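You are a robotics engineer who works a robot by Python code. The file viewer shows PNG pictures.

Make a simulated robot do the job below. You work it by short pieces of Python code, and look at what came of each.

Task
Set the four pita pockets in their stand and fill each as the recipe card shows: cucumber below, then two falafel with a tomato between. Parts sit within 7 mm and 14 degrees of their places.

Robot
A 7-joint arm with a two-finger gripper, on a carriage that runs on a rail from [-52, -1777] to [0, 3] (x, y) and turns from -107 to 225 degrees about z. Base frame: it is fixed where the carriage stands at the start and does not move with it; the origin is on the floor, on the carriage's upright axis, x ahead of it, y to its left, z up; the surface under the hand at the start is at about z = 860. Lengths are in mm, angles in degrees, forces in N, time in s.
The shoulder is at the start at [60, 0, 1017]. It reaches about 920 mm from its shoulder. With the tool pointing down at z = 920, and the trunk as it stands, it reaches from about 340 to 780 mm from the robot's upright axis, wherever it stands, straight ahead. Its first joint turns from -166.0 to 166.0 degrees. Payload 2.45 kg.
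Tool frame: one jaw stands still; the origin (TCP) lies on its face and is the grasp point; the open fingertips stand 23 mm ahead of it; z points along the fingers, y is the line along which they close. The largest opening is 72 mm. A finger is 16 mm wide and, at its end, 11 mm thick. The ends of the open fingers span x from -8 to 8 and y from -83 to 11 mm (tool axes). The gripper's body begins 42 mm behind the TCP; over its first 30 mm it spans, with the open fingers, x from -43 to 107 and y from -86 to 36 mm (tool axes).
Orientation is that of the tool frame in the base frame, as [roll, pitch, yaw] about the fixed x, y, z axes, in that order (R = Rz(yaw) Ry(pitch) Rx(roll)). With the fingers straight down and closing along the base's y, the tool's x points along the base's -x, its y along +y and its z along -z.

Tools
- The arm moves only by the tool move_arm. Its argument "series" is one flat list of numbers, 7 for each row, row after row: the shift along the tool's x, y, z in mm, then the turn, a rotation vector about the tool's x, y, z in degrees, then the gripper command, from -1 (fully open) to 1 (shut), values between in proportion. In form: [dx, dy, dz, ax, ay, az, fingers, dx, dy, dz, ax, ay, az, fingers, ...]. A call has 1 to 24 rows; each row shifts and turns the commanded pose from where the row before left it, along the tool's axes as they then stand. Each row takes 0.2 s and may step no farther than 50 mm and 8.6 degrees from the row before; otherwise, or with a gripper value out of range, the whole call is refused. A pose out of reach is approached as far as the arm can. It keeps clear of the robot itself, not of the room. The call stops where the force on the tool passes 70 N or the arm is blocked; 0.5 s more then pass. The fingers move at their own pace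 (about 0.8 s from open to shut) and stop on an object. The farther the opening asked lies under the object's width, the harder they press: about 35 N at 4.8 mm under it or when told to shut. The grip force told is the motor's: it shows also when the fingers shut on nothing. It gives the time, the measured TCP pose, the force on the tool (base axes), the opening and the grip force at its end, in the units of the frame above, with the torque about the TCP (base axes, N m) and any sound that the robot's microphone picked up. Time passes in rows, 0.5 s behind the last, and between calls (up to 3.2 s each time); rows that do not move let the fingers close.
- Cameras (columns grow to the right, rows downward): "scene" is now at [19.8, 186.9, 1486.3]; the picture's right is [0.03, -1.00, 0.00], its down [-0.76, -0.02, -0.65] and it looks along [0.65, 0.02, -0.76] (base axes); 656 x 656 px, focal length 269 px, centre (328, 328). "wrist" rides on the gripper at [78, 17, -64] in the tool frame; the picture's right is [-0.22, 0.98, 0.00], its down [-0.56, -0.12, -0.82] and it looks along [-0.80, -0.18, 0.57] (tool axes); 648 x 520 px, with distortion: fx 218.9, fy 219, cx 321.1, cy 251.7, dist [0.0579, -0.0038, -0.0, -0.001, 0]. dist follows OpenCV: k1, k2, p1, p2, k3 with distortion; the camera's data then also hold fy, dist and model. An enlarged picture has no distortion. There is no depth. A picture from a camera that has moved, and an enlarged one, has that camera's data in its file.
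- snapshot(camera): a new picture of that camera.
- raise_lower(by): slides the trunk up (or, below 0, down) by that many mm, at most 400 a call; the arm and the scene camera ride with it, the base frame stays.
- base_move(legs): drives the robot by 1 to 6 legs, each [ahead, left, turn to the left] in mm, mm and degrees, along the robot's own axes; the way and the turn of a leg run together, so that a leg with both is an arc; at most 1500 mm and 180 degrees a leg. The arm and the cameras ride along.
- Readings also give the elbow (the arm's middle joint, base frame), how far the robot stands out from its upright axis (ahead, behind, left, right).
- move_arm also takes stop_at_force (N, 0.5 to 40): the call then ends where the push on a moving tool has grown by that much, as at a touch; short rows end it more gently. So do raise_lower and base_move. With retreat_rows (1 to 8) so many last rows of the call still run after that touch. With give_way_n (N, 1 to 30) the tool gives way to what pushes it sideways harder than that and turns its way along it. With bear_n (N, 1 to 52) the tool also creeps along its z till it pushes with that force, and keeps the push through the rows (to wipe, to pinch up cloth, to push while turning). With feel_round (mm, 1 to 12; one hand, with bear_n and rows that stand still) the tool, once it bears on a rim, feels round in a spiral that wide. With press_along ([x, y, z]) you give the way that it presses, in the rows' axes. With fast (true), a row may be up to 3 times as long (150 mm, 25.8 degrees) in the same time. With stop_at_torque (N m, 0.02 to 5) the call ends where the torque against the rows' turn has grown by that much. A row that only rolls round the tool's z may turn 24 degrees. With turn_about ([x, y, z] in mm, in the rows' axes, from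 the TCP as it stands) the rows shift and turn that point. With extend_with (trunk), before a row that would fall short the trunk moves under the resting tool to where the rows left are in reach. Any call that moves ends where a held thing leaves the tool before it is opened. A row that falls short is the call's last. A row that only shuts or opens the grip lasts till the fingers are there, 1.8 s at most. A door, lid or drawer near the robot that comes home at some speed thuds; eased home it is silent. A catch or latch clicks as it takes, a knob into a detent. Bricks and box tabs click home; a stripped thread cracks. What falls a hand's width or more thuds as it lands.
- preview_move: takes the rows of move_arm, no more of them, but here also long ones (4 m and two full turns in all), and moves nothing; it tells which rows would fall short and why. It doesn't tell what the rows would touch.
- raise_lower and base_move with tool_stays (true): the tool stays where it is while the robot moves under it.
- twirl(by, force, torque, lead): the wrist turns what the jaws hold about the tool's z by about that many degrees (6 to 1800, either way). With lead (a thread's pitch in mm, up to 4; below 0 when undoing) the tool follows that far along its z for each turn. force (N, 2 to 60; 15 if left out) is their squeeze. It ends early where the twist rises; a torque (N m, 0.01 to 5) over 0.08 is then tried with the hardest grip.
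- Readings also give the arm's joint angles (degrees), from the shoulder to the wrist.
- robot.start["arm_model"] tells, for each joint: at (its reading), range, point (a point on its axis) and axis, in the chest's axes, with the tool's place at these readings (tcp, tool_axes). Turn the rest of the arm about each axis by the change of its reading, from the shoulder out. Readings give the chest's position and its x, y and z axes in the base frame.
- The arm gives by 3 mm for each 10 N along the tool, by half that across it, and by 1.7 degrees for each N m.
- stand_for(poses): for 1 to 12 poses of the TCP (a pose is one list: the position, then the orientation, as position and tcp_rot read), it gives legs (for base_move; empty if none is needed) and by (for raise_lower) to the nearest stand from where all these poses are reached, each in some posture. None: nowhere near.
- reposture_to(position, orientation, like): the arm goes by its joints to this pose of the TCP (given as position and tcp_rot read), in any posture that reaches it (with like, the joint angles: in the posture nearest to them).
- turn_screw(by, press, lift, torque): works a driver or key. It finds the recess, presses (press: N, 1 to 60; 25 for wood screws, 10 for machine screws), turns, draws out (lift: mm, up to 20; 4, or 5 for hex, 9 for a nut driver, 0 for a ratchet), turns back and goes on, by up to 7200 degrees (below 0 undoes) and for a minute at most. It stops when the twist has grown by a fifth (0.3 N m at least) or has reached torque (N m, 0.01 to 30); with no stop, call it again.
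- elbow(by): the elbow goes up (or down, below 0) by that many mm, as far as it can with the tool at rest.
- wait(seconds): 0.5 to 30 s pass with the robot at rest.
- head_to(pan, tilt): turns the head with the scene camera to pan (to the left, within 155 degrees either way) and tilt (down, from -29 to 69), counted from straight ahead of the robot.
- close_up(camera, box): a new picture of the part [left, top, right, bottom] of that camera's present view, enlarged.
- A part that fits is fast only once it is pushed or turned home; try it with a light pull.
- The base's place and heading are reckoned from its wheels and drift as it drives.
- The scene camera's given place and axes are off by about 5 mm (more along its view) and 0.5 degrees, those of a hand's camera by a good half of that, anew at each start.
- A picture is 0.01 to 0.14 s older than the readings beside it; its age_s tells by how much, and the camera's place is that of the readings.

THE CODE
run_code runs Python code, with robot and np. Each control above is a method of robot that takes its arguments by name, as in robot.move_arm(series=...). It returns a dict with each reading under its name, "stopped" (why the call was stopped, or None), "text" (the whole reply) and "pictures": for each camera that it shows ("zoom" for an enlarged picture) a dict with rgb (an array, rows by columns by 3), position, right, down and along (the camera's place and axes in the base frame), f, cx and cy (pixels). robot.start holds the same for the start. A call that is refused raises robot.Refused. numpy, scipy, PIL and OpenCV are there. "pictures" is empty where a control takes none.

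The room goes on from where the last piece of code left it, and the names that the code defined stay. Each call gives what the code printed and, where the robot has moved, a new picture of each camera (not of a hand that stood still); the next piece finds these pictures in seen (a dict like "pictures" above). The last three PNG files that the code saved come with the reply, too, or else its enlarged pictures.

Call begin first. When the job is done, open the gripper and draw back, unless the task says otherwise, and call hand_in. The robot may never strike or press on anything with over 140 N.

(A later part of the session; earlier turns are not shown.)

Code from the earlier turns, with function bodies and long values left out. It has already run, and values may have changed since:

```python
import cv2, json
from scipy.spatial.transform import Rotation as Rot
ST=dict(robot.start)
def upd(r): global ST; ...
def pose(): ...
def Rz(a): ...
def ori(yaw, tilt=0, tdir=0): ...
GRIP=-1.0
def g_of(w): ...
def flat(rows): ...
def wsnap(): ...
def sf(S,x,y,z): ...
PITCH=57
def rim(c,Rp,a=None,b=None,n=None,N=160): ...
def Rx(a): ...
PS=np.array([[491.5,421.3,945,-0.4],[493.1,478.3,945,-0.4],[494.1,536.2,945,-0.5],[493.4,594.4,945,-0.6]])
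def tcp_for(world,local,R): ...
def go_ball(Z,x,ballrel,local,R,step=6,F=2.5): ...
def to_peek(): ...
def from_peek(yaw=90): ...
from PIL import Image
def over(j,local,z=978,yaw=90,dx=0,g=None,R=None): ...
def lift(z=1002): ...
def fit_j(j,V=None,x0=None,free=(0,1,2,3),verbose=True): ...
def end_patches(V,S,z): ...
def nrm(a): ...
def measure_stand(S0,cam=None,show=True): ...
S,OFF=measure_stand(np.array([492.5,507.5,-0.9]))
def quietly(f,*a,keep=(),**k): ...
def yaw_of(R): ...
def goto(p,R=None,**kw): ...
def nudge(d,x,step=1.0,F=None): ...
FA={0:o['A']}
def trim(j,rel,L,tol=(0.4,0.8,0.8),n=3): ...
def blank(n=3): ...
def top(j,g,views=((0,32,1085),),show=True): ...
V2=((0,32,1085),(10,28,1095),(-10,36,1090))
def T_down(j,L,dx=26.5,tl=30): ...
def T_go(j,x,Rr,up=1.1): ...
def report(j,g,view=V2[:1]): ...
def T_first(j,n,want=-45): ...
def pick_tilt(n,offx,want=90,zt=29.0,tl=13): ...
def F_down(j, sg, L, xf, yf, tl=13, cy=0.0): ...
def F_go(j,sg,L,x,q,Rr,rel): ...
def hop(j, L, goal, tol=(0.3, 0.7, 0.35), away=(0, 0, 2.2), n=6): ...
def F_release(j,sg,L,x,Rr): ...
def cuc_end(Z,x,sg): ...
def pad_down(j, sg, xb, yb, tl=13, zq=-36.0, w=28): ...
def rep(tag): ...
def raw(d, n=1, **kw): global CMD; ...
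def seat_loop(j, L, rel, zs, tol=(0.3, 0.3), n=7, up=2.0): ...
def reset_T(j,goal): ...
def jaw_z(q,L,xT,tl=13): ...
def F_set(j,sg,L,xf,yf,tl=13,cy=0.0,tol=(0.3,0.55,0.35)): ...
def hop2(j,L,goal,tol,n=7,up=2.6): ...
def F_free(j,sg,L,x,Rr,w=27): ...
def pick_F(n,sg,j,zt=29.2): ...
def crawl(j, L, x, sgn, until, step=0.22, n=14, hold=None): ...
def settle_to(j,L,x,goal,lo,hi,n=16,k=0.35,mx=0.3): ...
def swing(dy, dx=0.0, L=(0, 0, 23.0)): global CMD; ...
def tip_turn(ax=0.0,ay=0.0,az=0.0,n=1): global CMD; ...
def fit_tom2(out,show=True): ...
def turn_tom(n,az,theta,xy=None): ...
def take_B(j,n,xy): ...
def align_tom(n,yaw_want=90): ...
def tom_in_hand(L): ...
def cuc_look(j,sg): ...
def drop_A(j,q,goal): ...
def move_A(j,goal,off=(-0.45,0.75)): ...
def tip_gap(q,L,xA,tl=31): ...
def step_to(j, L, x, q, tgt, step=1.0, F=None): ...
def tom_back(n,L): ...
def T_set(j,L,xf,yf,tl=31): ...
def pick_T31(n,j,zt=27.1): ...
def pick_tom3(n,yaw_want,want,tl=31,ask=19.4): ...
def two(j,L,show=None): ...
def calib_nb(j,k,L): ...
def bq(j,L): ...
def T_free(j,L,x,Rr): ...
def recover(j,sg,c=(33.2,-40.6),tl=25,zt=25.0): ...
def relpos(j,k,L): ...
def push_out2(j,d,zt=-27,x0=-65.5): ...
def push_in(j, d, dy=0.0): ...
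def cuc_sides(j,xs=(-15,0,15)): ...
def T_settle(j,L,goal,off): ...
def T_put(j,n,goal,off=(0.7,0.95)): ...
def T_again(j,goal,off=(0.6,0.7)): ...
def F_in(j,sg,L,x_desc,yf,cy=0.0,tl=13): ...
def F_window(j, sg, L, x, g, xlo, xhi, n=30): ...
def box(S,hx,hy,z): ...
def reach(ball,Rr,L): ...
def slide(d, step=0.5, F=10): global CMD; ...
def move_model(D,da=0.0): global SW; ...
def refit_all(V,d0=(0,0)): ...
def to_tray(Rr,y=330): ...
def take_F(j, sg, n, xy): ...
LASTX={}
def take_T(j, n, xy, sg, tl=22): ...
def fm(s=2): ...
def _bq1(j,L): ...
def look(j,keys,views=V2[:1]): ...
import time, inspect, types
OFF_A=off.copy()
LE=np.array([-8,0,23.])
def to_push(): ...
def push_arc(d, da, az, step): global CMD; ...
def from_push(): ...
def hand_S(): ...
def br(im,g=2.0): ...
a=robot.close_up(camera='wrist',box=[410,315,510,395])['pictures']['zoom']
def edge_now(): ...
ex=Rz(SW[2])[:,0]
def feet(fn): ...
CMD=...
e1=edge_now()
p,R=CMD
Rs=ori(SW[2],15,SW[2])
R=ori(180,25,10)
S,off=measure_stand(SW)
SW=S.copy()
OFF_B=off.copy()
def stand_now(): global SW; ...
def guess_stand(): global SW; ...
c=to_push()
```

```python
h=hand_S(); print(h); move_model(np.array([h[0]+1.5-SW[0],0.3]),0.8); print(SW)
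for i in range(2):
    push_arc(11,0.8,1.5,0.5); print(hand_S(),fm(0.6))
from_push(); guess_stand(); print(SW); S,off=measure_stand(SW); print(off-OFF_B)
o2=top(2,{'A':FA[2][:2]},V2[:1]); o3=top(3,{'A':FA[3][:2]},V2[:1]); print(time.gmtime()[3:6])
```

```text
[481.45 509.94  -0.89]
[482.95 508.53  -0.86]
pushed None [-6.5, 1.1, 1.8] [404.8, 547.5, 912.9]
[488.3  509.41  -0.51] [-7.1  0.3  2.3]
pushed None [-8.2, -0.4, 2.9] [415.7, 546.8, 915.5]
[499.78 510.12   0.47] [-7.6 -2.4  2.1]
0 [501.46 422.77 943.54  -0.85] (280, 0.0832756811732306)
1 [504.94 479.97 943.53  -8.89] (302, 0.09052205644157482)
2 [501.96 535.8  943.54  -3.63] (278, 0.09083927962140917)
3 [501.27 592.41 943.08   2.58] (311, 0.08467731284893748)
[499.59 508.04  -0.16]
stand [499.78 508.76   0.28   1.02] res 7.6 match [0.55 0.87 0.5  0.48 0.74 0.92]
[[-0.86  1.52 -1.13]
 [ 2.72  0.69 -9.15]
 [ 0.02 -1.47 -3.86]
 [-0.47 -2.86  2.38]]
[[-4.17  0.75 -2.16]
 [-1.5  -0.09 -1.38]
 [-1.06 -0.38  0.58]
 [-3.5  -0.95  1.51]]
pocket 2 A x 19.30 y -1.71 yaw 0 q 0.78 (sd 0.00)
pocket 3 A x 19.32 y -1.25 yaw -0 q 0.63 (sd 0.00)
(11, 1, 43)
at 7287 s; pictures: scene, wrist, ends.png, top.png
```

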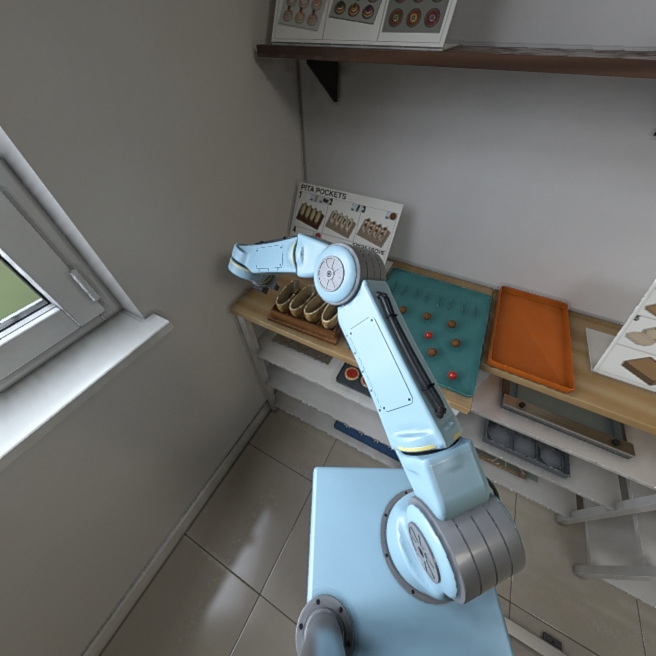

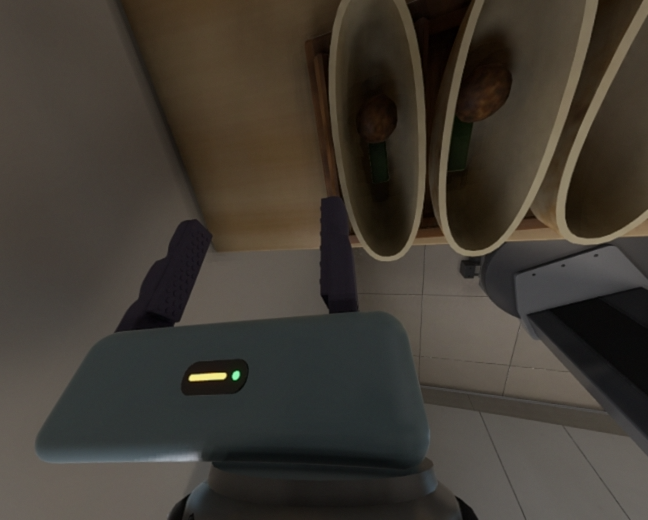

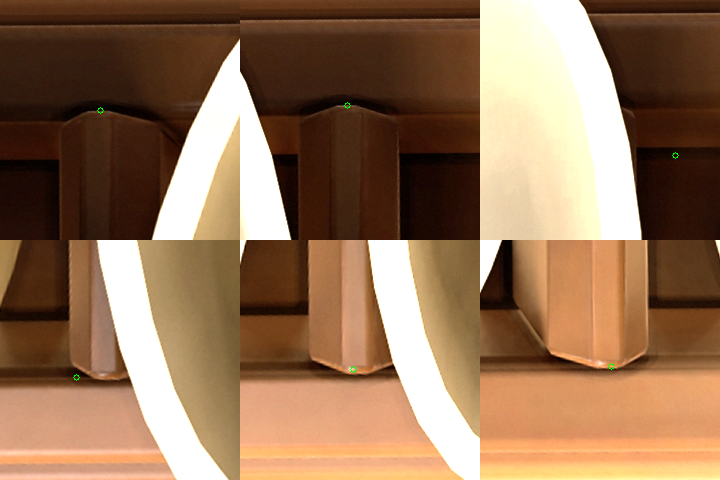

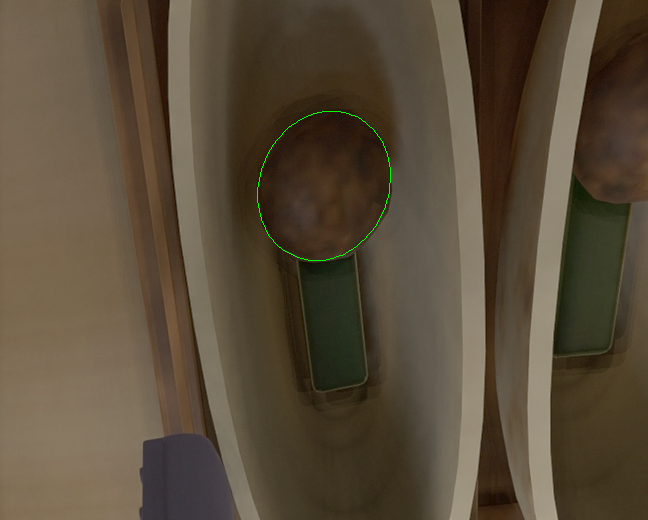

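```python
SW=S.copy(); OFF_B=off.copy(); SW[0]-=1.0; print(SW)
LP=np.array([0,0,12.]); YP=15.5
def pinch_hover():
    quietly(from_peek,0); Rp=ori(-90+SW[2],14,SW[2])
    quietly(goto,tcp_for(sf(SW,-85,YP,985),LP,Rp),Rp,g=g_of(24),gain=0.15,quiet=True)
    r=quietly(goto,tcp_for(sf(SW,-66,YP,930),LP,Rp),Rp,step=8,gain=0.1,quiet=True,stop_at_force=3); assert not r['stopped']
    r=quietly(goto,tcp_for(sf(SW,-62.5,YP,920),LP,Rp),Rp,step=3,gain=0.1,quiet=True,stop_at_force=3); assert not r['stopped']
    return Rp
def pinch_now():
    p,R=pose(); return Rz(SW[2]).T@(p+R@LP-np.r_[SW[:2],0])
Rp=pinch_hover(); print(pinch_now(),ST['joint angles'])
a=robot.close_up(camera='wrist',box=[220,110,440,300])['pictures']['zoom']; Image.fromarray(br(a['rgb'])).save('a.png')
a=robot.close_up(camera='scene',box=[240,270,370,370])['pictures']['zoom']; Image.fromarray(a['rgb']).save('b.png')
```

```text
[498.78 508.76   0.28]
Traceback (most recent call last):
  File "code396", line 11, in <module>
    Rp=pinch_hover(); print(pinch_now(),ST['joint angles'])
  File "code396", line 6, in pinch_hover
    r=quietly(goto,tcp_for(sf(SW,-66,YP,930),LP,Rp),Rp,step=8,gain=0.1,quiet=True,stop_at_force=3); assert not r['stopped']
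                                                                                                           ^^^^^^^^^^^^^^^^
AssertionError
at 7298 s; pictures: scene, wrist
```

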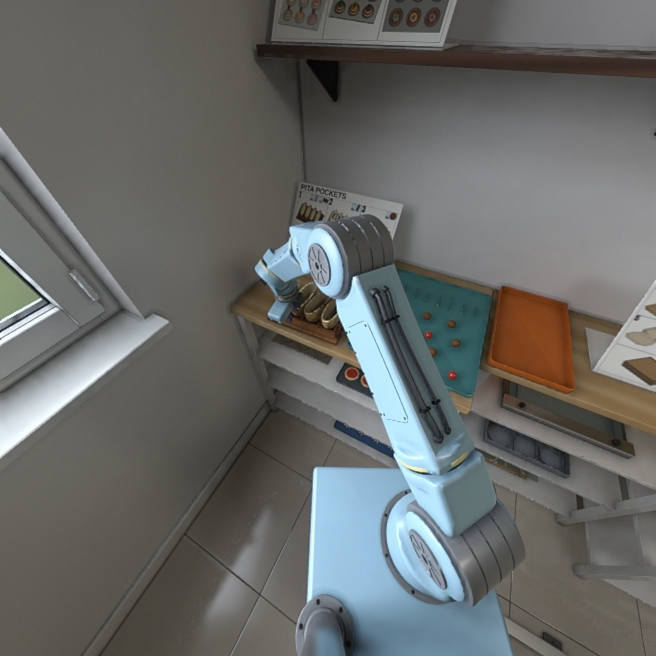

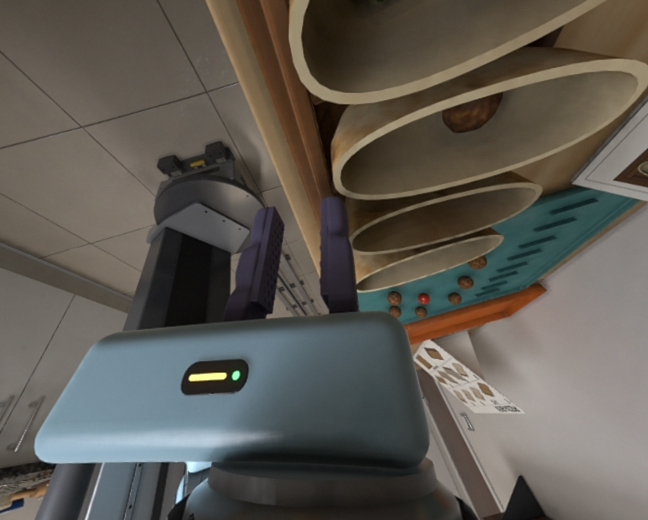

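```python
print(pinch_now(),fm(0.6),ST['joint angles'],SW)
a=robot.close_up(camera='wrist',box=[260,120,420,260])['pictures']['zoom']; Image.fromarray(br(a['rgb'])).save('a.png')
a=robot.close_up(camera='scene',box=[255,270,335,350])['pictures']['zoom']; Image.fromarray(a['rgb']).save('b.png')
for j in (1,2): 
    P=rim(PS[j,:3],Rz(PS[j,3])); Q=(np.array(P).reshape(-1,3)-np.r_[SW[:2],0])@Rz(SW[2]); print(j,Q[np.argsort(Q[:,0])[:3]])
```

```text
[-75.44  16.43 953.97] [-0.1  0.3 -0.3] [-28.2, 47.5, 6.6, 84.0, -38.2, 50.6, 151.4] [498.78 508.76   0.28]
1 [[-62.29 -21.21 945.  ]
 [-62.29 -20.01 945.  ]
 [-62.2  -22.35 945.  ]]
2 [[-65.67  29.49 945.  ]
 [-65.67  28.17 945.  ]
 [-65.56  31.19 945.  ]]
at 7298 s; pictures: scene, wrist, a.png, b.png
```

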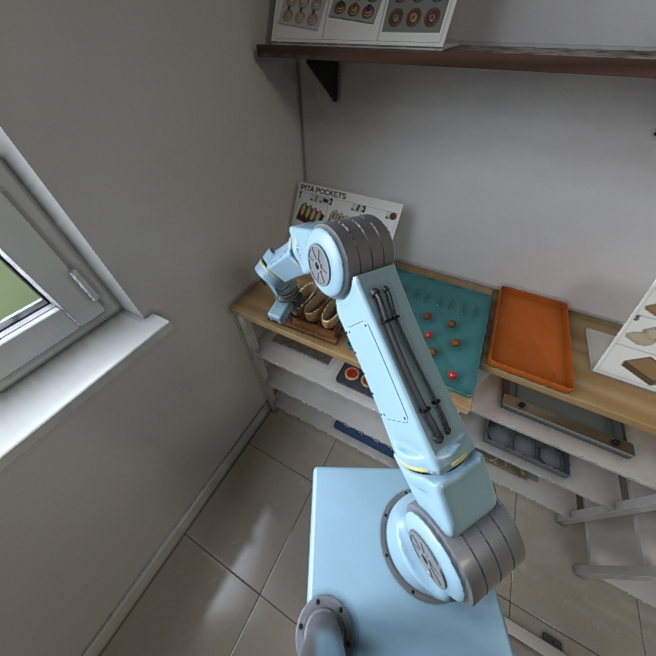

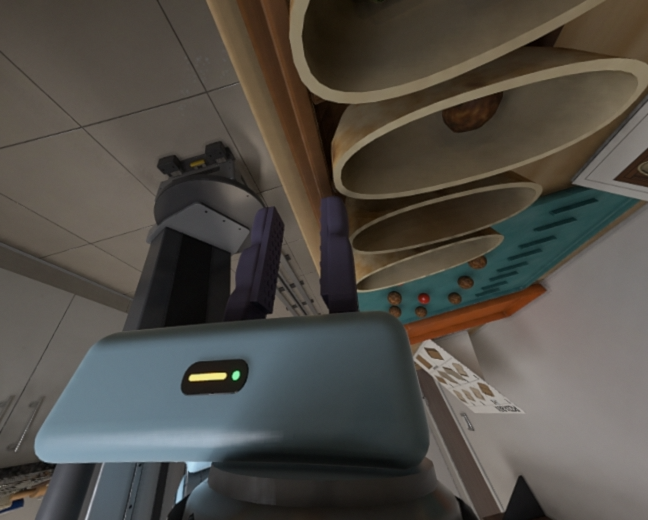

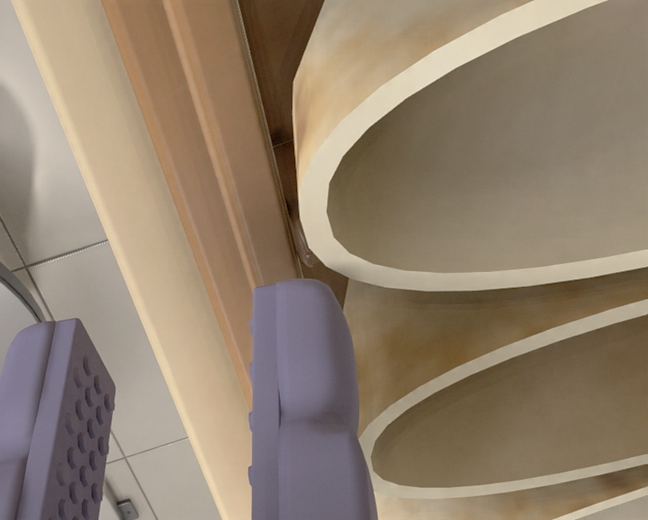

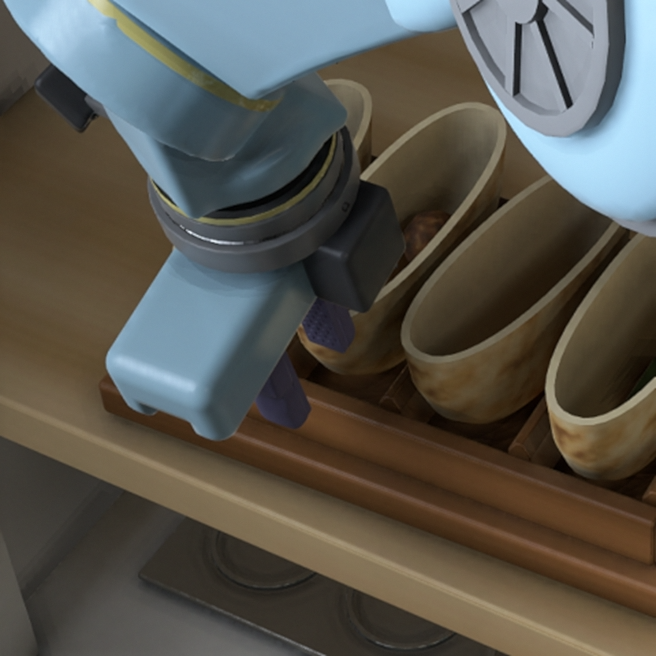

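```python
p,R=CMD; quietly(goto,p+[-12,0,25],R,step=5,gain=0,quiet=True); quietly(goto,p+[-25,0,50],R,step=15,gain=0.1,quiet=True)
def to_push2():
    Rs=ori(SW[2],15,SW[2])
    quietly(goto,tcp_for(sf(SW,-115,36,990),LE,Rs),Rs,g=g_of(72),gain=0.15,quiet=True)
    r=quietly(goto,tcp_for(sf(SW,-95,36,925),LE,Rs),Rs,step=10,gain=0.1,quiet=True,stop_at_force=4); assert not r['stopped']
    r=quietly(goto,tcp_for(sf(SW,-79,36,889),LE,Rs),Rs,step=4,gain=0.1,quiet=True,stop_at_force=4); assert not r['stopped']
    ex=Rz(SW[2])[:,0]; r=quietly(goto,CMD[0]+ex*12,Rs,step=0.6,gain=0,quiet=True,stop_at_force=3)
    p,R=pose(); c=Rz(SW[2]).T@(p+R@LE-np.r_[SW[:2],0]); print('touch',bool(r['stopped']),c,r['wrist_force']); return c
c=to_push2(); assert -75<c[0]<-66
for i in range(6):
    d=min(11.8,567-hand_S()[0]+ (0 if i else 3))
    push_arc(11.8,0.9 if i<4 else 0,5.0,0.5); print(hand_S(),fm(0.5))
print(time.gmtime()[3:6])
```

```text
touch True [-69.01  33.95 889.11] [-0.6, -0.2, 0.4]
pushed None [-8.2, -1.4, 2.0] [424.3, 543.8, 911.3]
[508.67 507.77   0.89] [-6.9 -1.1  1.4]
pushed None [-8.8, 0.6, 1.3] [436.5, 543.9, 912.5]
[521.19 508.84   1.58] [-7.  -1.   0.3]
pushed None [-8.2, -1.5, 2.2] [450.4, 543.0, 912.2]
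[535.9  509.63   2.69] [-6.5 -2.2  1.7]
pushed None [-7.7, -1.6, 2.1] [461.5, 545.2, 914.6]
[547.44 513.12   3.57] [-7.3 -1.1  0.1]
pushed None [-6.6, -0.1, 0.9] [474.0, 544.9, 913.7]
[560.09 513.24   3.8 ] [-7.  -0.1  1.4]
pushed None [-7.0, -0.3, 2.6] [486.7, 546.9, 915.4]
[572.83 515.29   3.81] [-5.4 -0.8  1.4]
(11, 5, 19)
at 7347 s; pictures: scene, wrist
```

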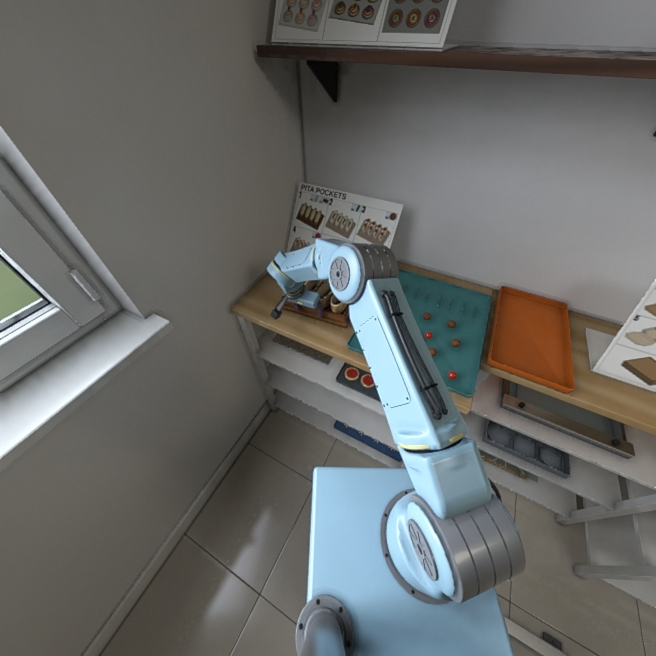

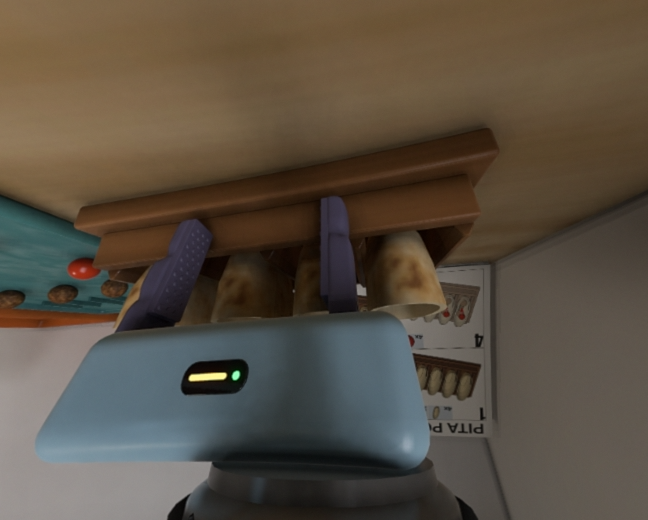

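```python
from_push(); print(SW); guess_stand(); print(SW); S,off=measure_stand(SW+[1.5,0,0]); print(off-OFF_B); print(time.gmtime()[3:6])
```

```text
0 [575.02 428.15 942.28   0.17] (252, 0.07905230685605401)
1 [574.12 483.52 942.38  -6.28] (303, 0.08219313161798379)
2 [574.09 540.67 942.45  -0.78] (313, 0.10424777210768608)
3 [564.06 595.9  942.05   7.95] (309, 0.0916003953310075)
[569.31 514.93   3.88]
[570.74 512.73   2.97]
stand [575.15 512.19   2.61   1.05] res 6.5 match [0.62 0.81 0.27 0.47 0.46 0.86]
[[-3.51  4.97 -2.41]
 [-2.02  0.57 -8.85]
 [ 0.34 -2.12 -3.36]
 [-6.84 -6.24  5.37]]
[[-2.65  3.45 -1.28]
 [-4.73 -0.12  0.29]
 [ 0.32 -0.65  0.5 ]
 [-6.37 -3.38  2.99]]
(11, 6, 6)
at 7358 s; pictures: scene, wrist, ends.png
```

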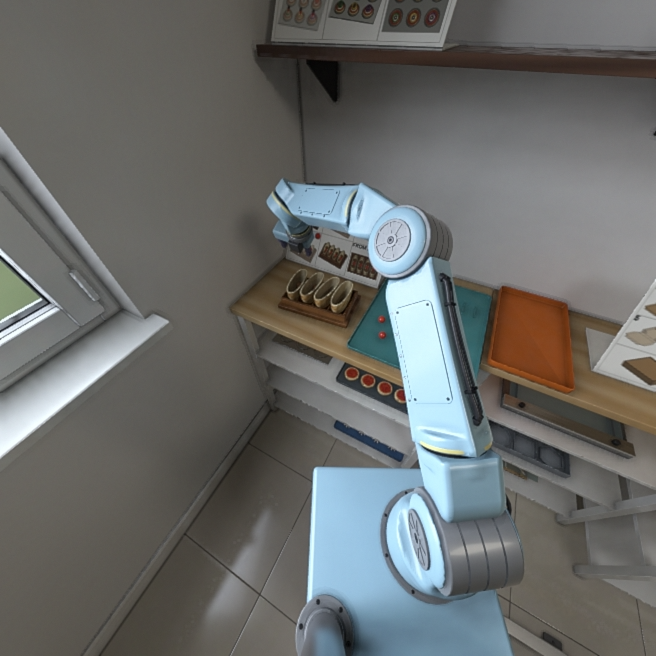

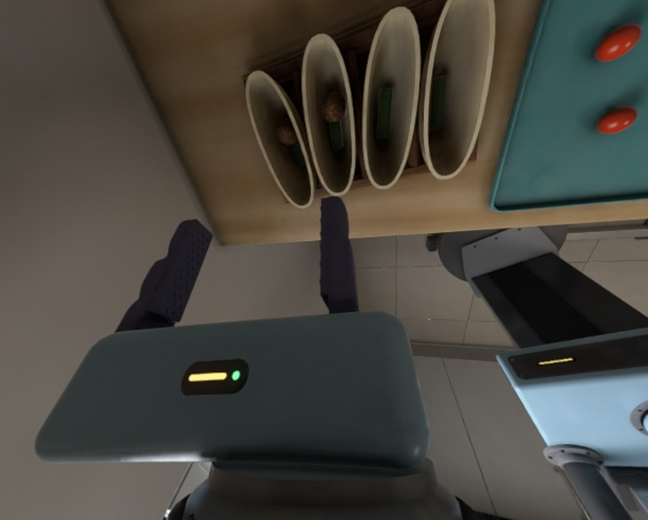

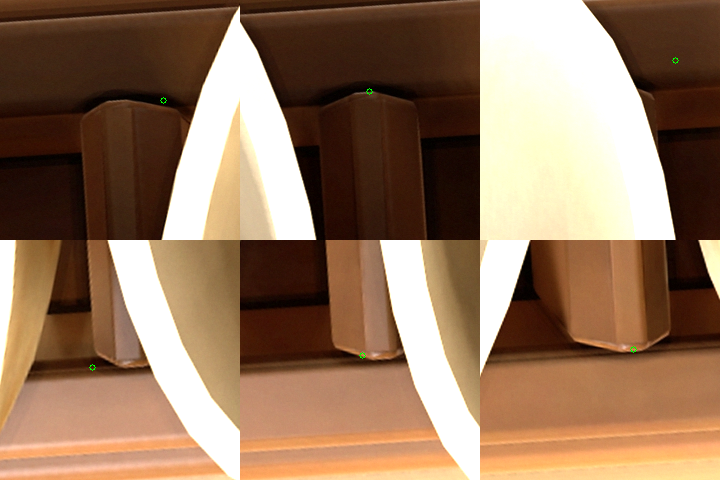

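```python
SW=np.array([573.7,511.4,3.55]); print(PITCH)
```

```text
57
at 7358 s; pictures: none, as the robot has not moved
```

```python
SC=1.012
def overview(show=False):
    R=ori(180,25,10); quietly(goto,tcp_for([578,505,1200],[84,18,-65],R),R,gain=0.15,g=g_of(72),quiet=True); upd(robot.wait(seconds=0.5))
    LASTX.clear(); V=wsnap(); quietly(refit_all,V)
    off=np.array([np.r_[Rz(SW[2])[:2,:2].T@(PS[j,:2]-SW[:2])/SC-[0,(j-1.5)*PITCH],PS[j,3]-SW[2]] for j in range(4)]); print(off)
    if show:
        tiles=[np.clip(im*2.8,0,255).astype(np.uint8)[:240,:240].copy() for c,im in end_patches(V,SW,906.3)]
        for t_ in tiles: cv2.drawMarker(t_,(120,120),(0,255,0),markerSize=14)
        Image.fromarray(np.concatenate([np.concatenate(tiles[:3],1),np.concatenate(tiles[3:],1)],0)).save('ends.png')
    globals()['OFF']=off; return off
def leanR(yaw,al=0,be=0): return Rz(yaw)@Rx(be)@ori(90)@Rx(al)
def fork_in(j,al=0,be=0,w=70):
    Rr=leanR(PS[j,3],al,be); L=np.array([0,-w/2,23.]); ax=Rz(PS[j,3]).T@Rr[:,2]
    Z,x=quietly(over,j,L,R=Rr,dx=-ax[0]*20,z=990,g=g_of(w))
    r=quietly(go_ball,Z,x,[-ax[0]*15,0,-12],L,Rr,step=6); assert not r['stopped']
    Z,x,q=quietly(trim,j,[-ax[0]*8,0.5*be/5,-22],L,tol=(0.7,0.7,1.5),n=2); print('at',q,x[:4])
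    r=nudge(np.array([0,0.3*be/5,-42])-q,x,step=1.0,F=1.8); Z,x,q=bq(j,L); print('down',bool(r['stopped']),q,x[:4],fm(0.6))
    return Z,x,q,L
off=overview(True); quietly(from_peek,90); Z,x,q,L=fork_in(1)
```

```text
[[-3.46  2.33 -3.37]
 [-0.97 -0.08 -9.8 ]
 [ 2.43 -0.65 -4.31]
 [-4.14 -2.57  4.4 ]]
at [ -0.35  -0.48 -21.18] [575.12 483.23 945.05  -6.38]
down True [  0.21   0.09 -40.97] [574.81 483.25 944.97  -5.76] [ 0.7 -0.7 -0.4]
at 7373 s; pictures: scene, wrist, ends.png, pita.png
```

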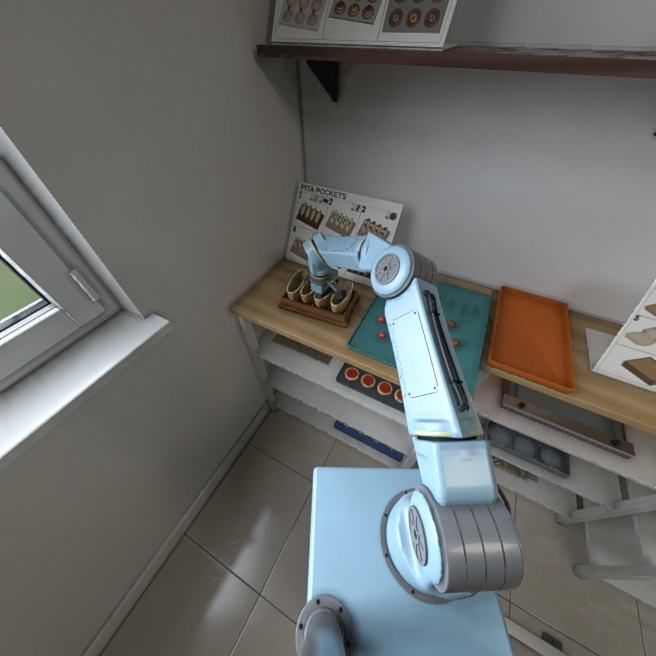

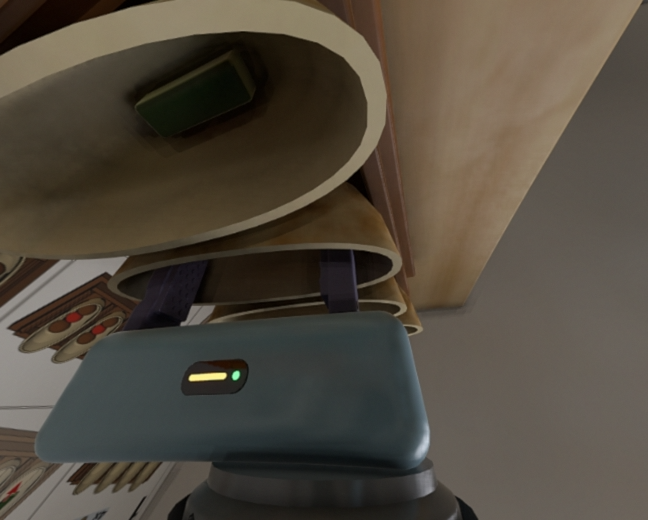

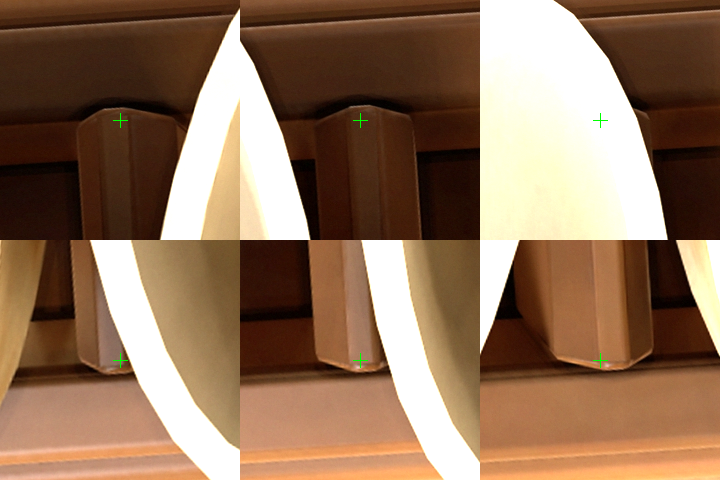

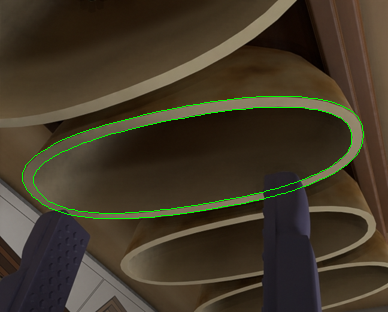

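```python
def turn_about_L(L,d,da,n,F=3.5):
    global CMD
    p,R=CMD; c=p+R@L; rows=[]; pp,RR=p,R
    for i in range(1,n+1):
        Q=Rz(da*i/n); R1=Q@R; p1=c+np.array(d)*i/n-R1@L
        rows.append(list(RR.T@(p1-pp))+list(np.degrees(Rot.from_matrix(RR.T@R1).as_rotvec()))+[GRIP]); pp,RR=p1,R1
    r=upd(robot.move_arm(series=flat(rows),stop_at_force=F)); CMD=(pp,RR) if not r['stopped'] else pose(); return r
def fork_move(j,L,want,n=7,tol=(0.6,0.6,0.9)):
    # want: change of (x,y,yaw) in the stand's axes; measured against a neighbour's rim
    k=j-1 if j else 1
    Z,x,q,r0,a0=relpos(j,k,L); Rk=Rz(PS[k,3]-SW[2]); want=np.array(want,float); done=np.zeros(3); PS0=PS[j].copy()
    for it in range(n):
        e=want-done
        if (np.abs(e)<tol).all(): break
        s=np.clip(e*0.9,[-2,-1.5,-3],[2,1.5,3]); s[np.abs(e)<np.array(tol)*0.6]=0
        r=turn_about_L(L,Rz(SW[2])@np.r_[s[:2],0],s[2],6); upd(robot.wait(seconds=0.5))
        if j in LASTX: LASTX[j]=LASTX[j]+np.r_[s[:2]*0.7,0,s[2]*0.7]
        Z,x,q,r1,a1=relpos(j,k,L); done=np.r_[(Rk@(r1-r0))[:2],a1-a0]; PS[j,:2]=PS0[:2]+done[:2]; PS[j,3]=PS0[3]+done[2]
        print('  done',done,'q',q,'hand-pita %.1f'%(yaw_of(pose()[1])-90-x[3]),ST['wrist_force'],QUAL[0],bool(r['stopped']))
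        if r['stopped']: break
    return x,q
def fork_out(j,x,q,L):
    turn_about_L(L,Rz(x[3])@np.array([-q[0]*0.5,-q[1]*0.5,2.5]),0,4); ax=Rz(x[3]).T@CMD[1][:,2]
    nudge(-ax*12,x,step=2); nudge(-ax*30,x,step=6); quietly(lift)
nudge([0,0,2],x,step=1); x,q=fork_move(1,L,-OFF[1]+[0,0.5,0]); fork_out(1,x,q,L); quietly(to_peek); off=overview()
```

```text
done [0.27 0.3  1.91] q [  0.31   0.23 -38.51] hand-pita 1.5 [-0.7, 0.4, -0.7] 242 False
  done [0.93 0.39 4.92] q [  0.23   1.01 -39.57] hand-pita 1.0 [0.9, -0.3, -0.3] 237 False
  done [1.32 0.56 7.33] q [ -0.01   0.67 -38.71] hand-pita 1.9 [0.3, 0.4, -0.2] 222 False
  done [1.51 0.94 9.25] q [ -0.73   0.47 -39.54] hand-pita 2.2 [0.2, -0.2, 0.0] 215 False
[[-3.34  2.53 -3.27]
 [ 0.74  0.96 -0.39]
 [ 2.36 -0.42 -4.22]
 [-4.29 -2.39  4.51]]
at 7392 s; pictures: scene, wrist, 11510_zoom.png, 11511_zoom.png, 11512_zoom.png
```

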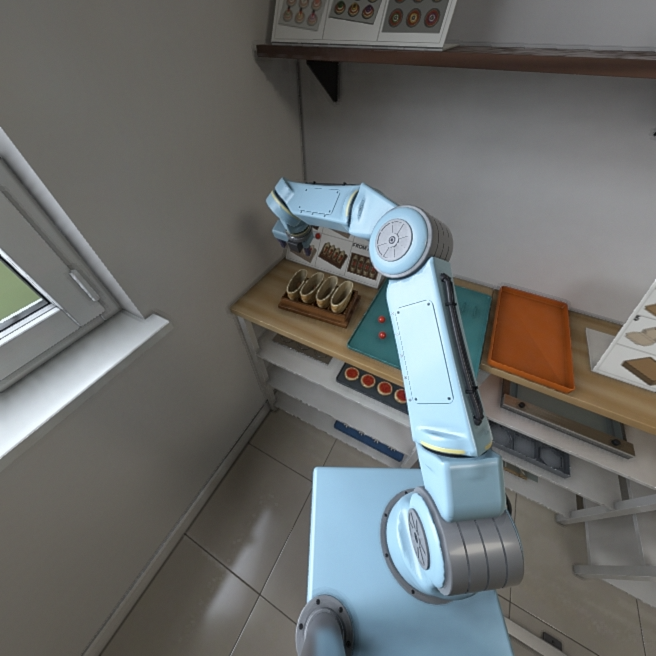

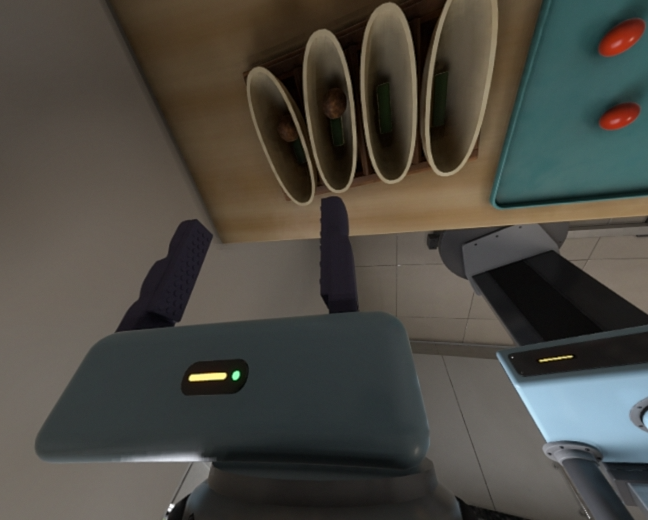

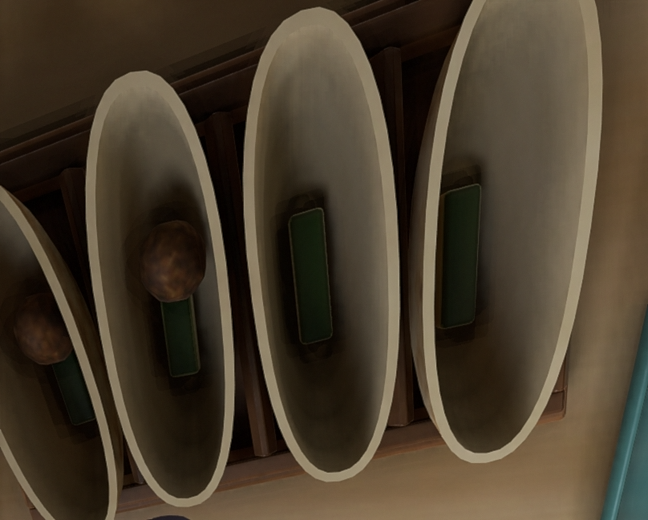

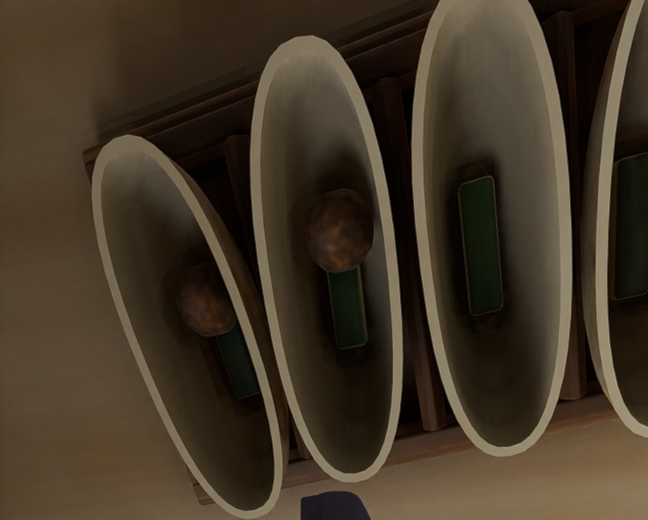

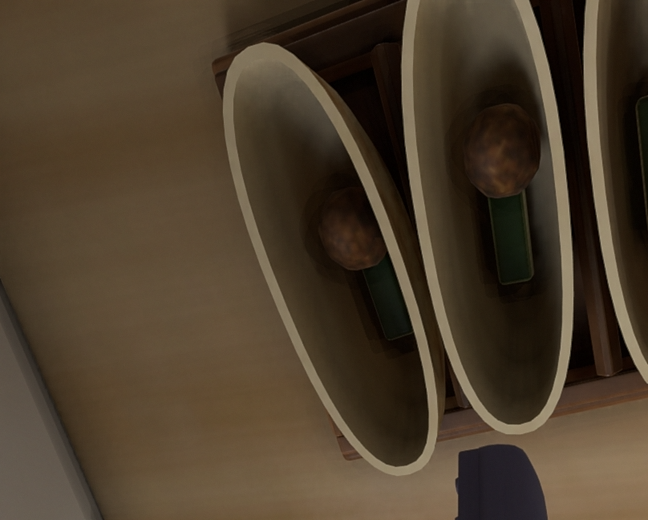

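```python
quietly(from_peek,90)
for j,ty in ((0,0.7),(2,0.4)):
    Z,x,q,L=fork_in(j); nudge([0,0,1.5],x,step=1); x,q=fork_move(j,L,-OFF[j]+[0,ty,0]); fork_out(j,x,q,L)
quietly(to_peek); off=overview(); print(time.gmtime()[3:6]); blank(3)
```

```text
at [ -0.58  -0.01 -20.86] [575.54 429.28 944.3   -0.06]
down True [ -0.43   0.53 -40.44] [576.02 428.39 944.61   0.39] [ 1.3  0.5 -0.8]
  done [-0.29  0.74 -0.12] q [  0.77  -0.32 -38.92] hand-pita 2.2 [0.3, 0.0, 0.2] 208 False
  done [-0.48  0.74  1.69] q [  2.93  -2.55 -38.83] hand-pita 3.7 [-0.5, -0.2, 0.3] 200 False
  done [4.84 3.35 3.68] q [  3.74  -2.92 -38.75] hand-pita 3.8 [-0.9, -0.5, 0.3] 197 False
  done [6.74 0.12 4.81] q [  2.5    0.39 -40.61] hand-pita 2.7 [-0.9, 0.9, 0.3] 164 False
  done [7.37 5.83 5.96] q [  0.74  -4.21 -38.75] hand-pita 0.5 [-0.8, -0.9, -0.7] 200 False
  done [10.57  5.83  2.63] q [ -5.35  -9.43 -37.32] hand-pita 1.5 [0.2, -0.4, 0.3] 93 False
  done [13.8   8.49  4.73] q [ -6.51  -8.33 -38.03] hand-pita -0.0 [1.9, 3.3, 0.3] 101 False
at [ -0.94  -0.29 -21.1 ] [573.86 539.72 945.34  -0.87]
down False [ -0.32  -1.24 -42.45] [574.81 542.49 942.92  -0.81] [ 0.8 -0.9  0.7]
  done [-0.97  1.18  1.85] q [ -1.04   0.29 -41.49] hand-pita 1.8 [-1.3, 0.2, 0.6] 219 False
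  done [-1.35  1.67  3.34] q [ -1.54   0.27 -41.09] hand-pita 2.7 [0.4, -0.6, 0.6] 223 False
  done [-2.38  1.5   4.8 ] q [ -1.64  -0.73 -40.66] hand-pita 2.2 [0.1, 0.0, -0.2] 228 False
  done [-2.54  1.74  4.95] q [ -1.37  -1.33 -41.46] hand-pita 1.4 [0.2, 0.5, 0.8] 221 False
  done [-3.47  1.76  5.41] q [ -0.5   -1.57 -41.36] hand-pita 0.6 [0.5, -0.9, -0.5] 222 False
  done [-3.2   1.46  5.22] q [ -0.33  -2.76 -41.53] hand-pita -0.9 [0.4, 0.5, 0.4] 213 False
  done [-3.    1.49  3.51] q [  0.    -3.4  -41.21] hand-pita 0.5 [0.4, 0.9, -0.9] 211 False
[[19.13 16.18 -1.87]
 [ 1.12  0.28 -0.48]
 [-0.29  0.08 -1.41]
 [-3.75 -3.03  4.47]]
(11, 14, 27)
at 7460 s; pictures: scene, wrist, z0.png, z1.png, z2.png
```

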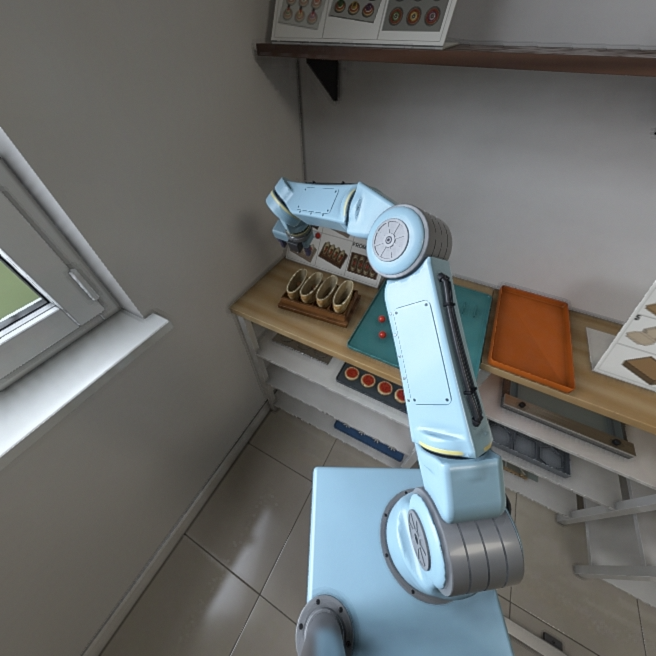

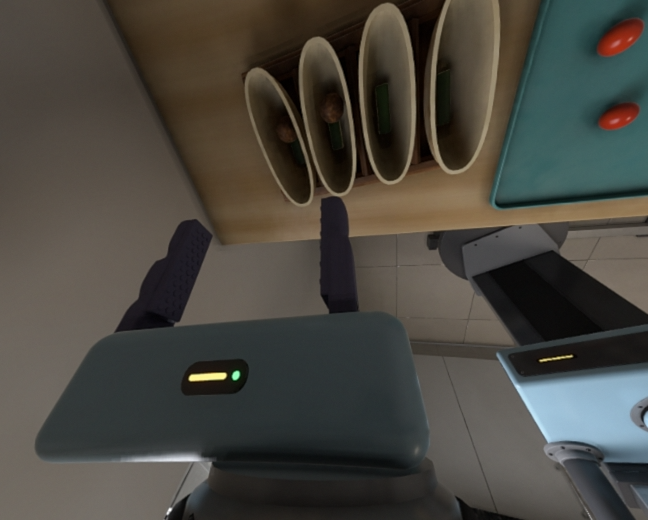

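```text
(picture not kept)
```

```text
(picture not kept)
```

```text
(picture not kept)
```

```python
PS[0,:2]=sf(SW,0,-85.5-2,0)[:2]; PS[0,3]=SW[2]; off=overview(True); refit_all(wsnap())
Z,x=fit_j(0,free=range(6)); print(x)
```

```text
[[-2.85 -1.61  0.86]
 [ 0.93  1.42 -0.56]
 [-0.36  1.24 -1.53]
 [-3.74 -1.87  4.36]]
0 [576.31 423.26 943.52   4.41] (252, 0.0944171366941072)
1 [576.32 484.13 943.49   3.  ] (302, 0.1035175640028679)
2 [571.48 541.41 943.35   2.03] (302, 0.10485403660830982)
3 [564.7  595.62 942.88   7.88] (309, 0.09154665790598725)
rim [575.4  423.44 944.36   5.45  -2.92   0.66] n 253 mad 0.09 
[575.4  423.44 944.36   5.45  -2.92   0.66]
at 7461 s; pictures: scene, wrist, ends.png
```

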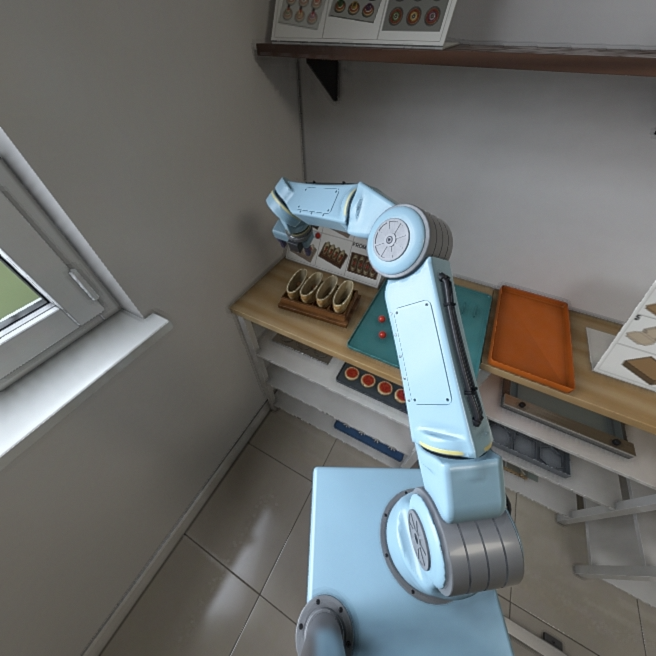

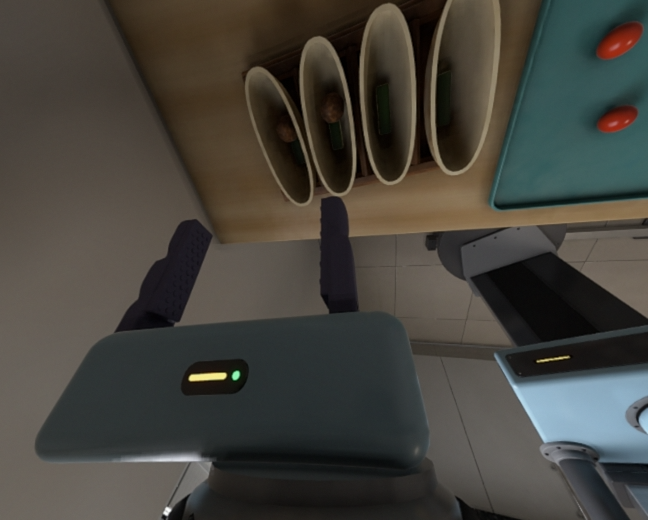

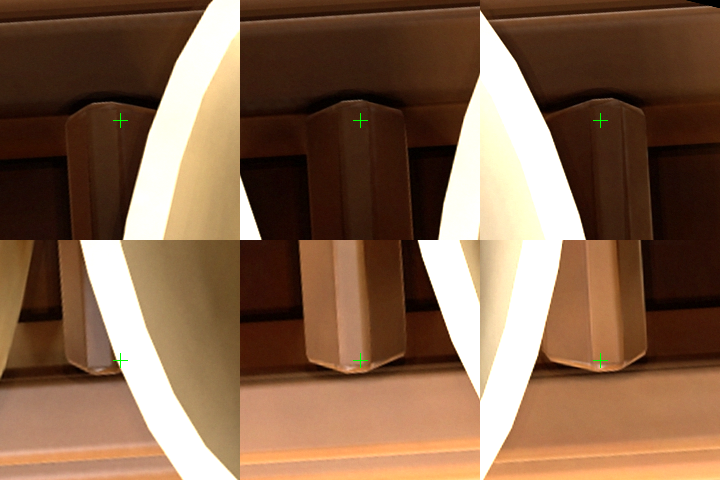

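```python
_T0=[im.copy() for c,im in end_patches(wsnap(),SW,906.3)]; _ov0=overview
def overview(show=False):
    off=quietly(_ov0,show); D=[]
    for i,(c,im) in enumerate(end_patches(wsnap(),SW,906.3)):
        v0=70 if i<3 else 100; T=_T0[i][v0:v0+65,85:150]
        m=cv2.matchTemplate(nrm(im[v0-35:v0+100,50:185]),nrm(T),cv2.TM_CCOEFF_NORMED); _,mx,_,l=cv2.minMaxLoc(m); D.append([(35-l[1])*0.1,(35-l[0])*0.1,mx])
    D=np.array(D); g=D[:,2]>0.75; d=np.median(D[g,:2],0)+[0.35,0.55] if g.any() else np.zeros(2)
    off=off-np.r_[d,0]; print('stand seen at',SW[:2]+d,g.sum()); print(off); globals()['OFF']=off; return off
def fork_shift(j,want,al=0,be=0):
    Z,x,q,L=fork_in(j,al,be); assert abs(q[:2]).max()<2.5
    nudge([0,0,1.2],x,step=1); want=np.array(want,float); s=want+np.sign(want)*np.minimum(np.abs(want),[0.9,0.7,1.5])
    r=turn_about_L(L,Rz(SW[2])@np.r_[s[:2],0],s[2],14); print(s,bool(r['stopped']),r['wrist_force'])
    turn_about_L(L,Rz(SW[2])@np.r_[(want-s)[:2],2.5],(want-s)[2],5); ax=Rz(x[3]).T@CMD[1][:,2]
    nudge(-ax*12,x,step=2); nudge(-ax*30,x,step=6); quietly(lift); PS[j,:2]+=want[:2]; PS[j,3]+=want[2]; LASTX.clear()
off=overview()
Rr=leanR(PS[3,3],6,5); print(reach(np.r_[PS[3,:2],903],Rr,[0,-35,23]),reach(np.r_[PS[3,:2]+[4,2],903],leanR(SW[2],6,5),[0,-35,23]))
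quietly(from_peek,90); fork_shift(0,-OFF[0]+[0,0.6,0]); blank(3)
```

```text
stand seen at [573.65 510.9 ] 6
[[-3.1  -2.22  0.98]
 [ 0.52  0.86 -0.45]
 [-0.94  0.68 -1.39]
 [-4.41 -2.44  4.49]]
(np.float64(709.7), np.float64(41.8)) (np.float64(715.9), np.float64(37.7))
at [  0.54   0.09 -22.05] [575.12 425.13 945.75   4.41]
down True [ -0.31  -0.38 -41.08] [576.51 423.7  944.97   4.74] [ 0.6  0.  -0.6]
[ 4.    3.52 -1.97] False [0.1, 0.0, -0.1]
at 7485 s; pictures: scene, wrist, z0.png, z1.png, z2.png
```

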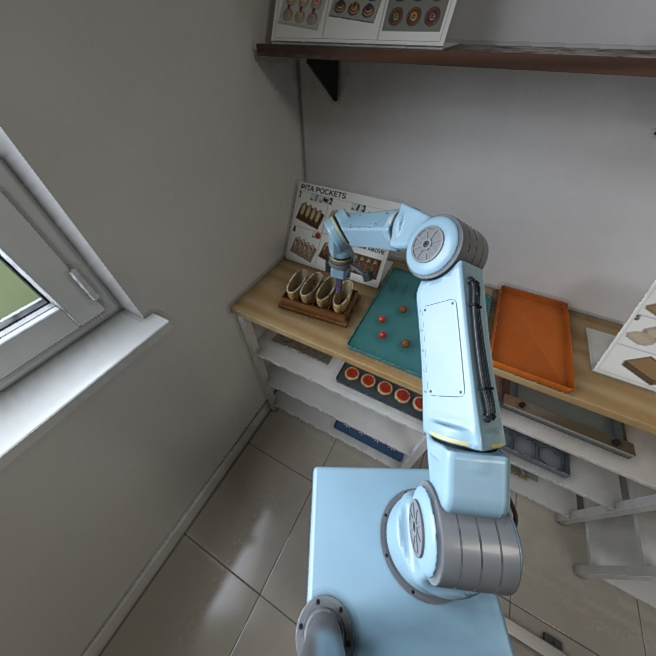

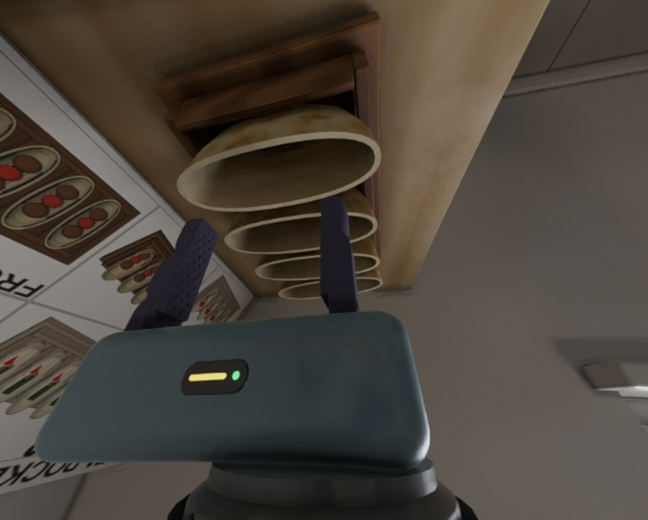

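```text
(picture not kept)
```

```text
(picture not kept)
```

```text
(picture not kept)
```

```python
quietly(goto,[520,560,1005],leanR(PS[3,3],6,5),gain=0.15,quiet=True)
fork_shift(3,-OFF[3]+[0,0.2,0],6,5); print(ST['joint angles']); quietly(to_peek); off=overview(); print(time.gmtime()[3:6]); blank(3)
```

```text
at [ -0.87   0.76 -22.14] [564.82 594.71 943.53   7.83]
!! weak (155, 0.20935570525858507)
down True [  0.67   1.12 -41.72] [564.56 594.52 945.76   9.32] [ 0.3  0.2 -0.4]
[ 5.31  3.34 -5.99] False [0.3, -0.7, -0.2]
[-16.8, 68.2, 32.4, 35.9, -58.0, 87.0, -57.8]
stand seen at [575.1 511.1] 6
[[-2.29 -1.14  0.93]
 [ 0.48  0.91 -0.58]
 [-0.85  0.72 -1.54]
 [-4.06  0.97 -0.12]]
(11, 19, 20)
at 7512 s; pictures: scene, wrist, z0.png, z1.png, z2.png
```

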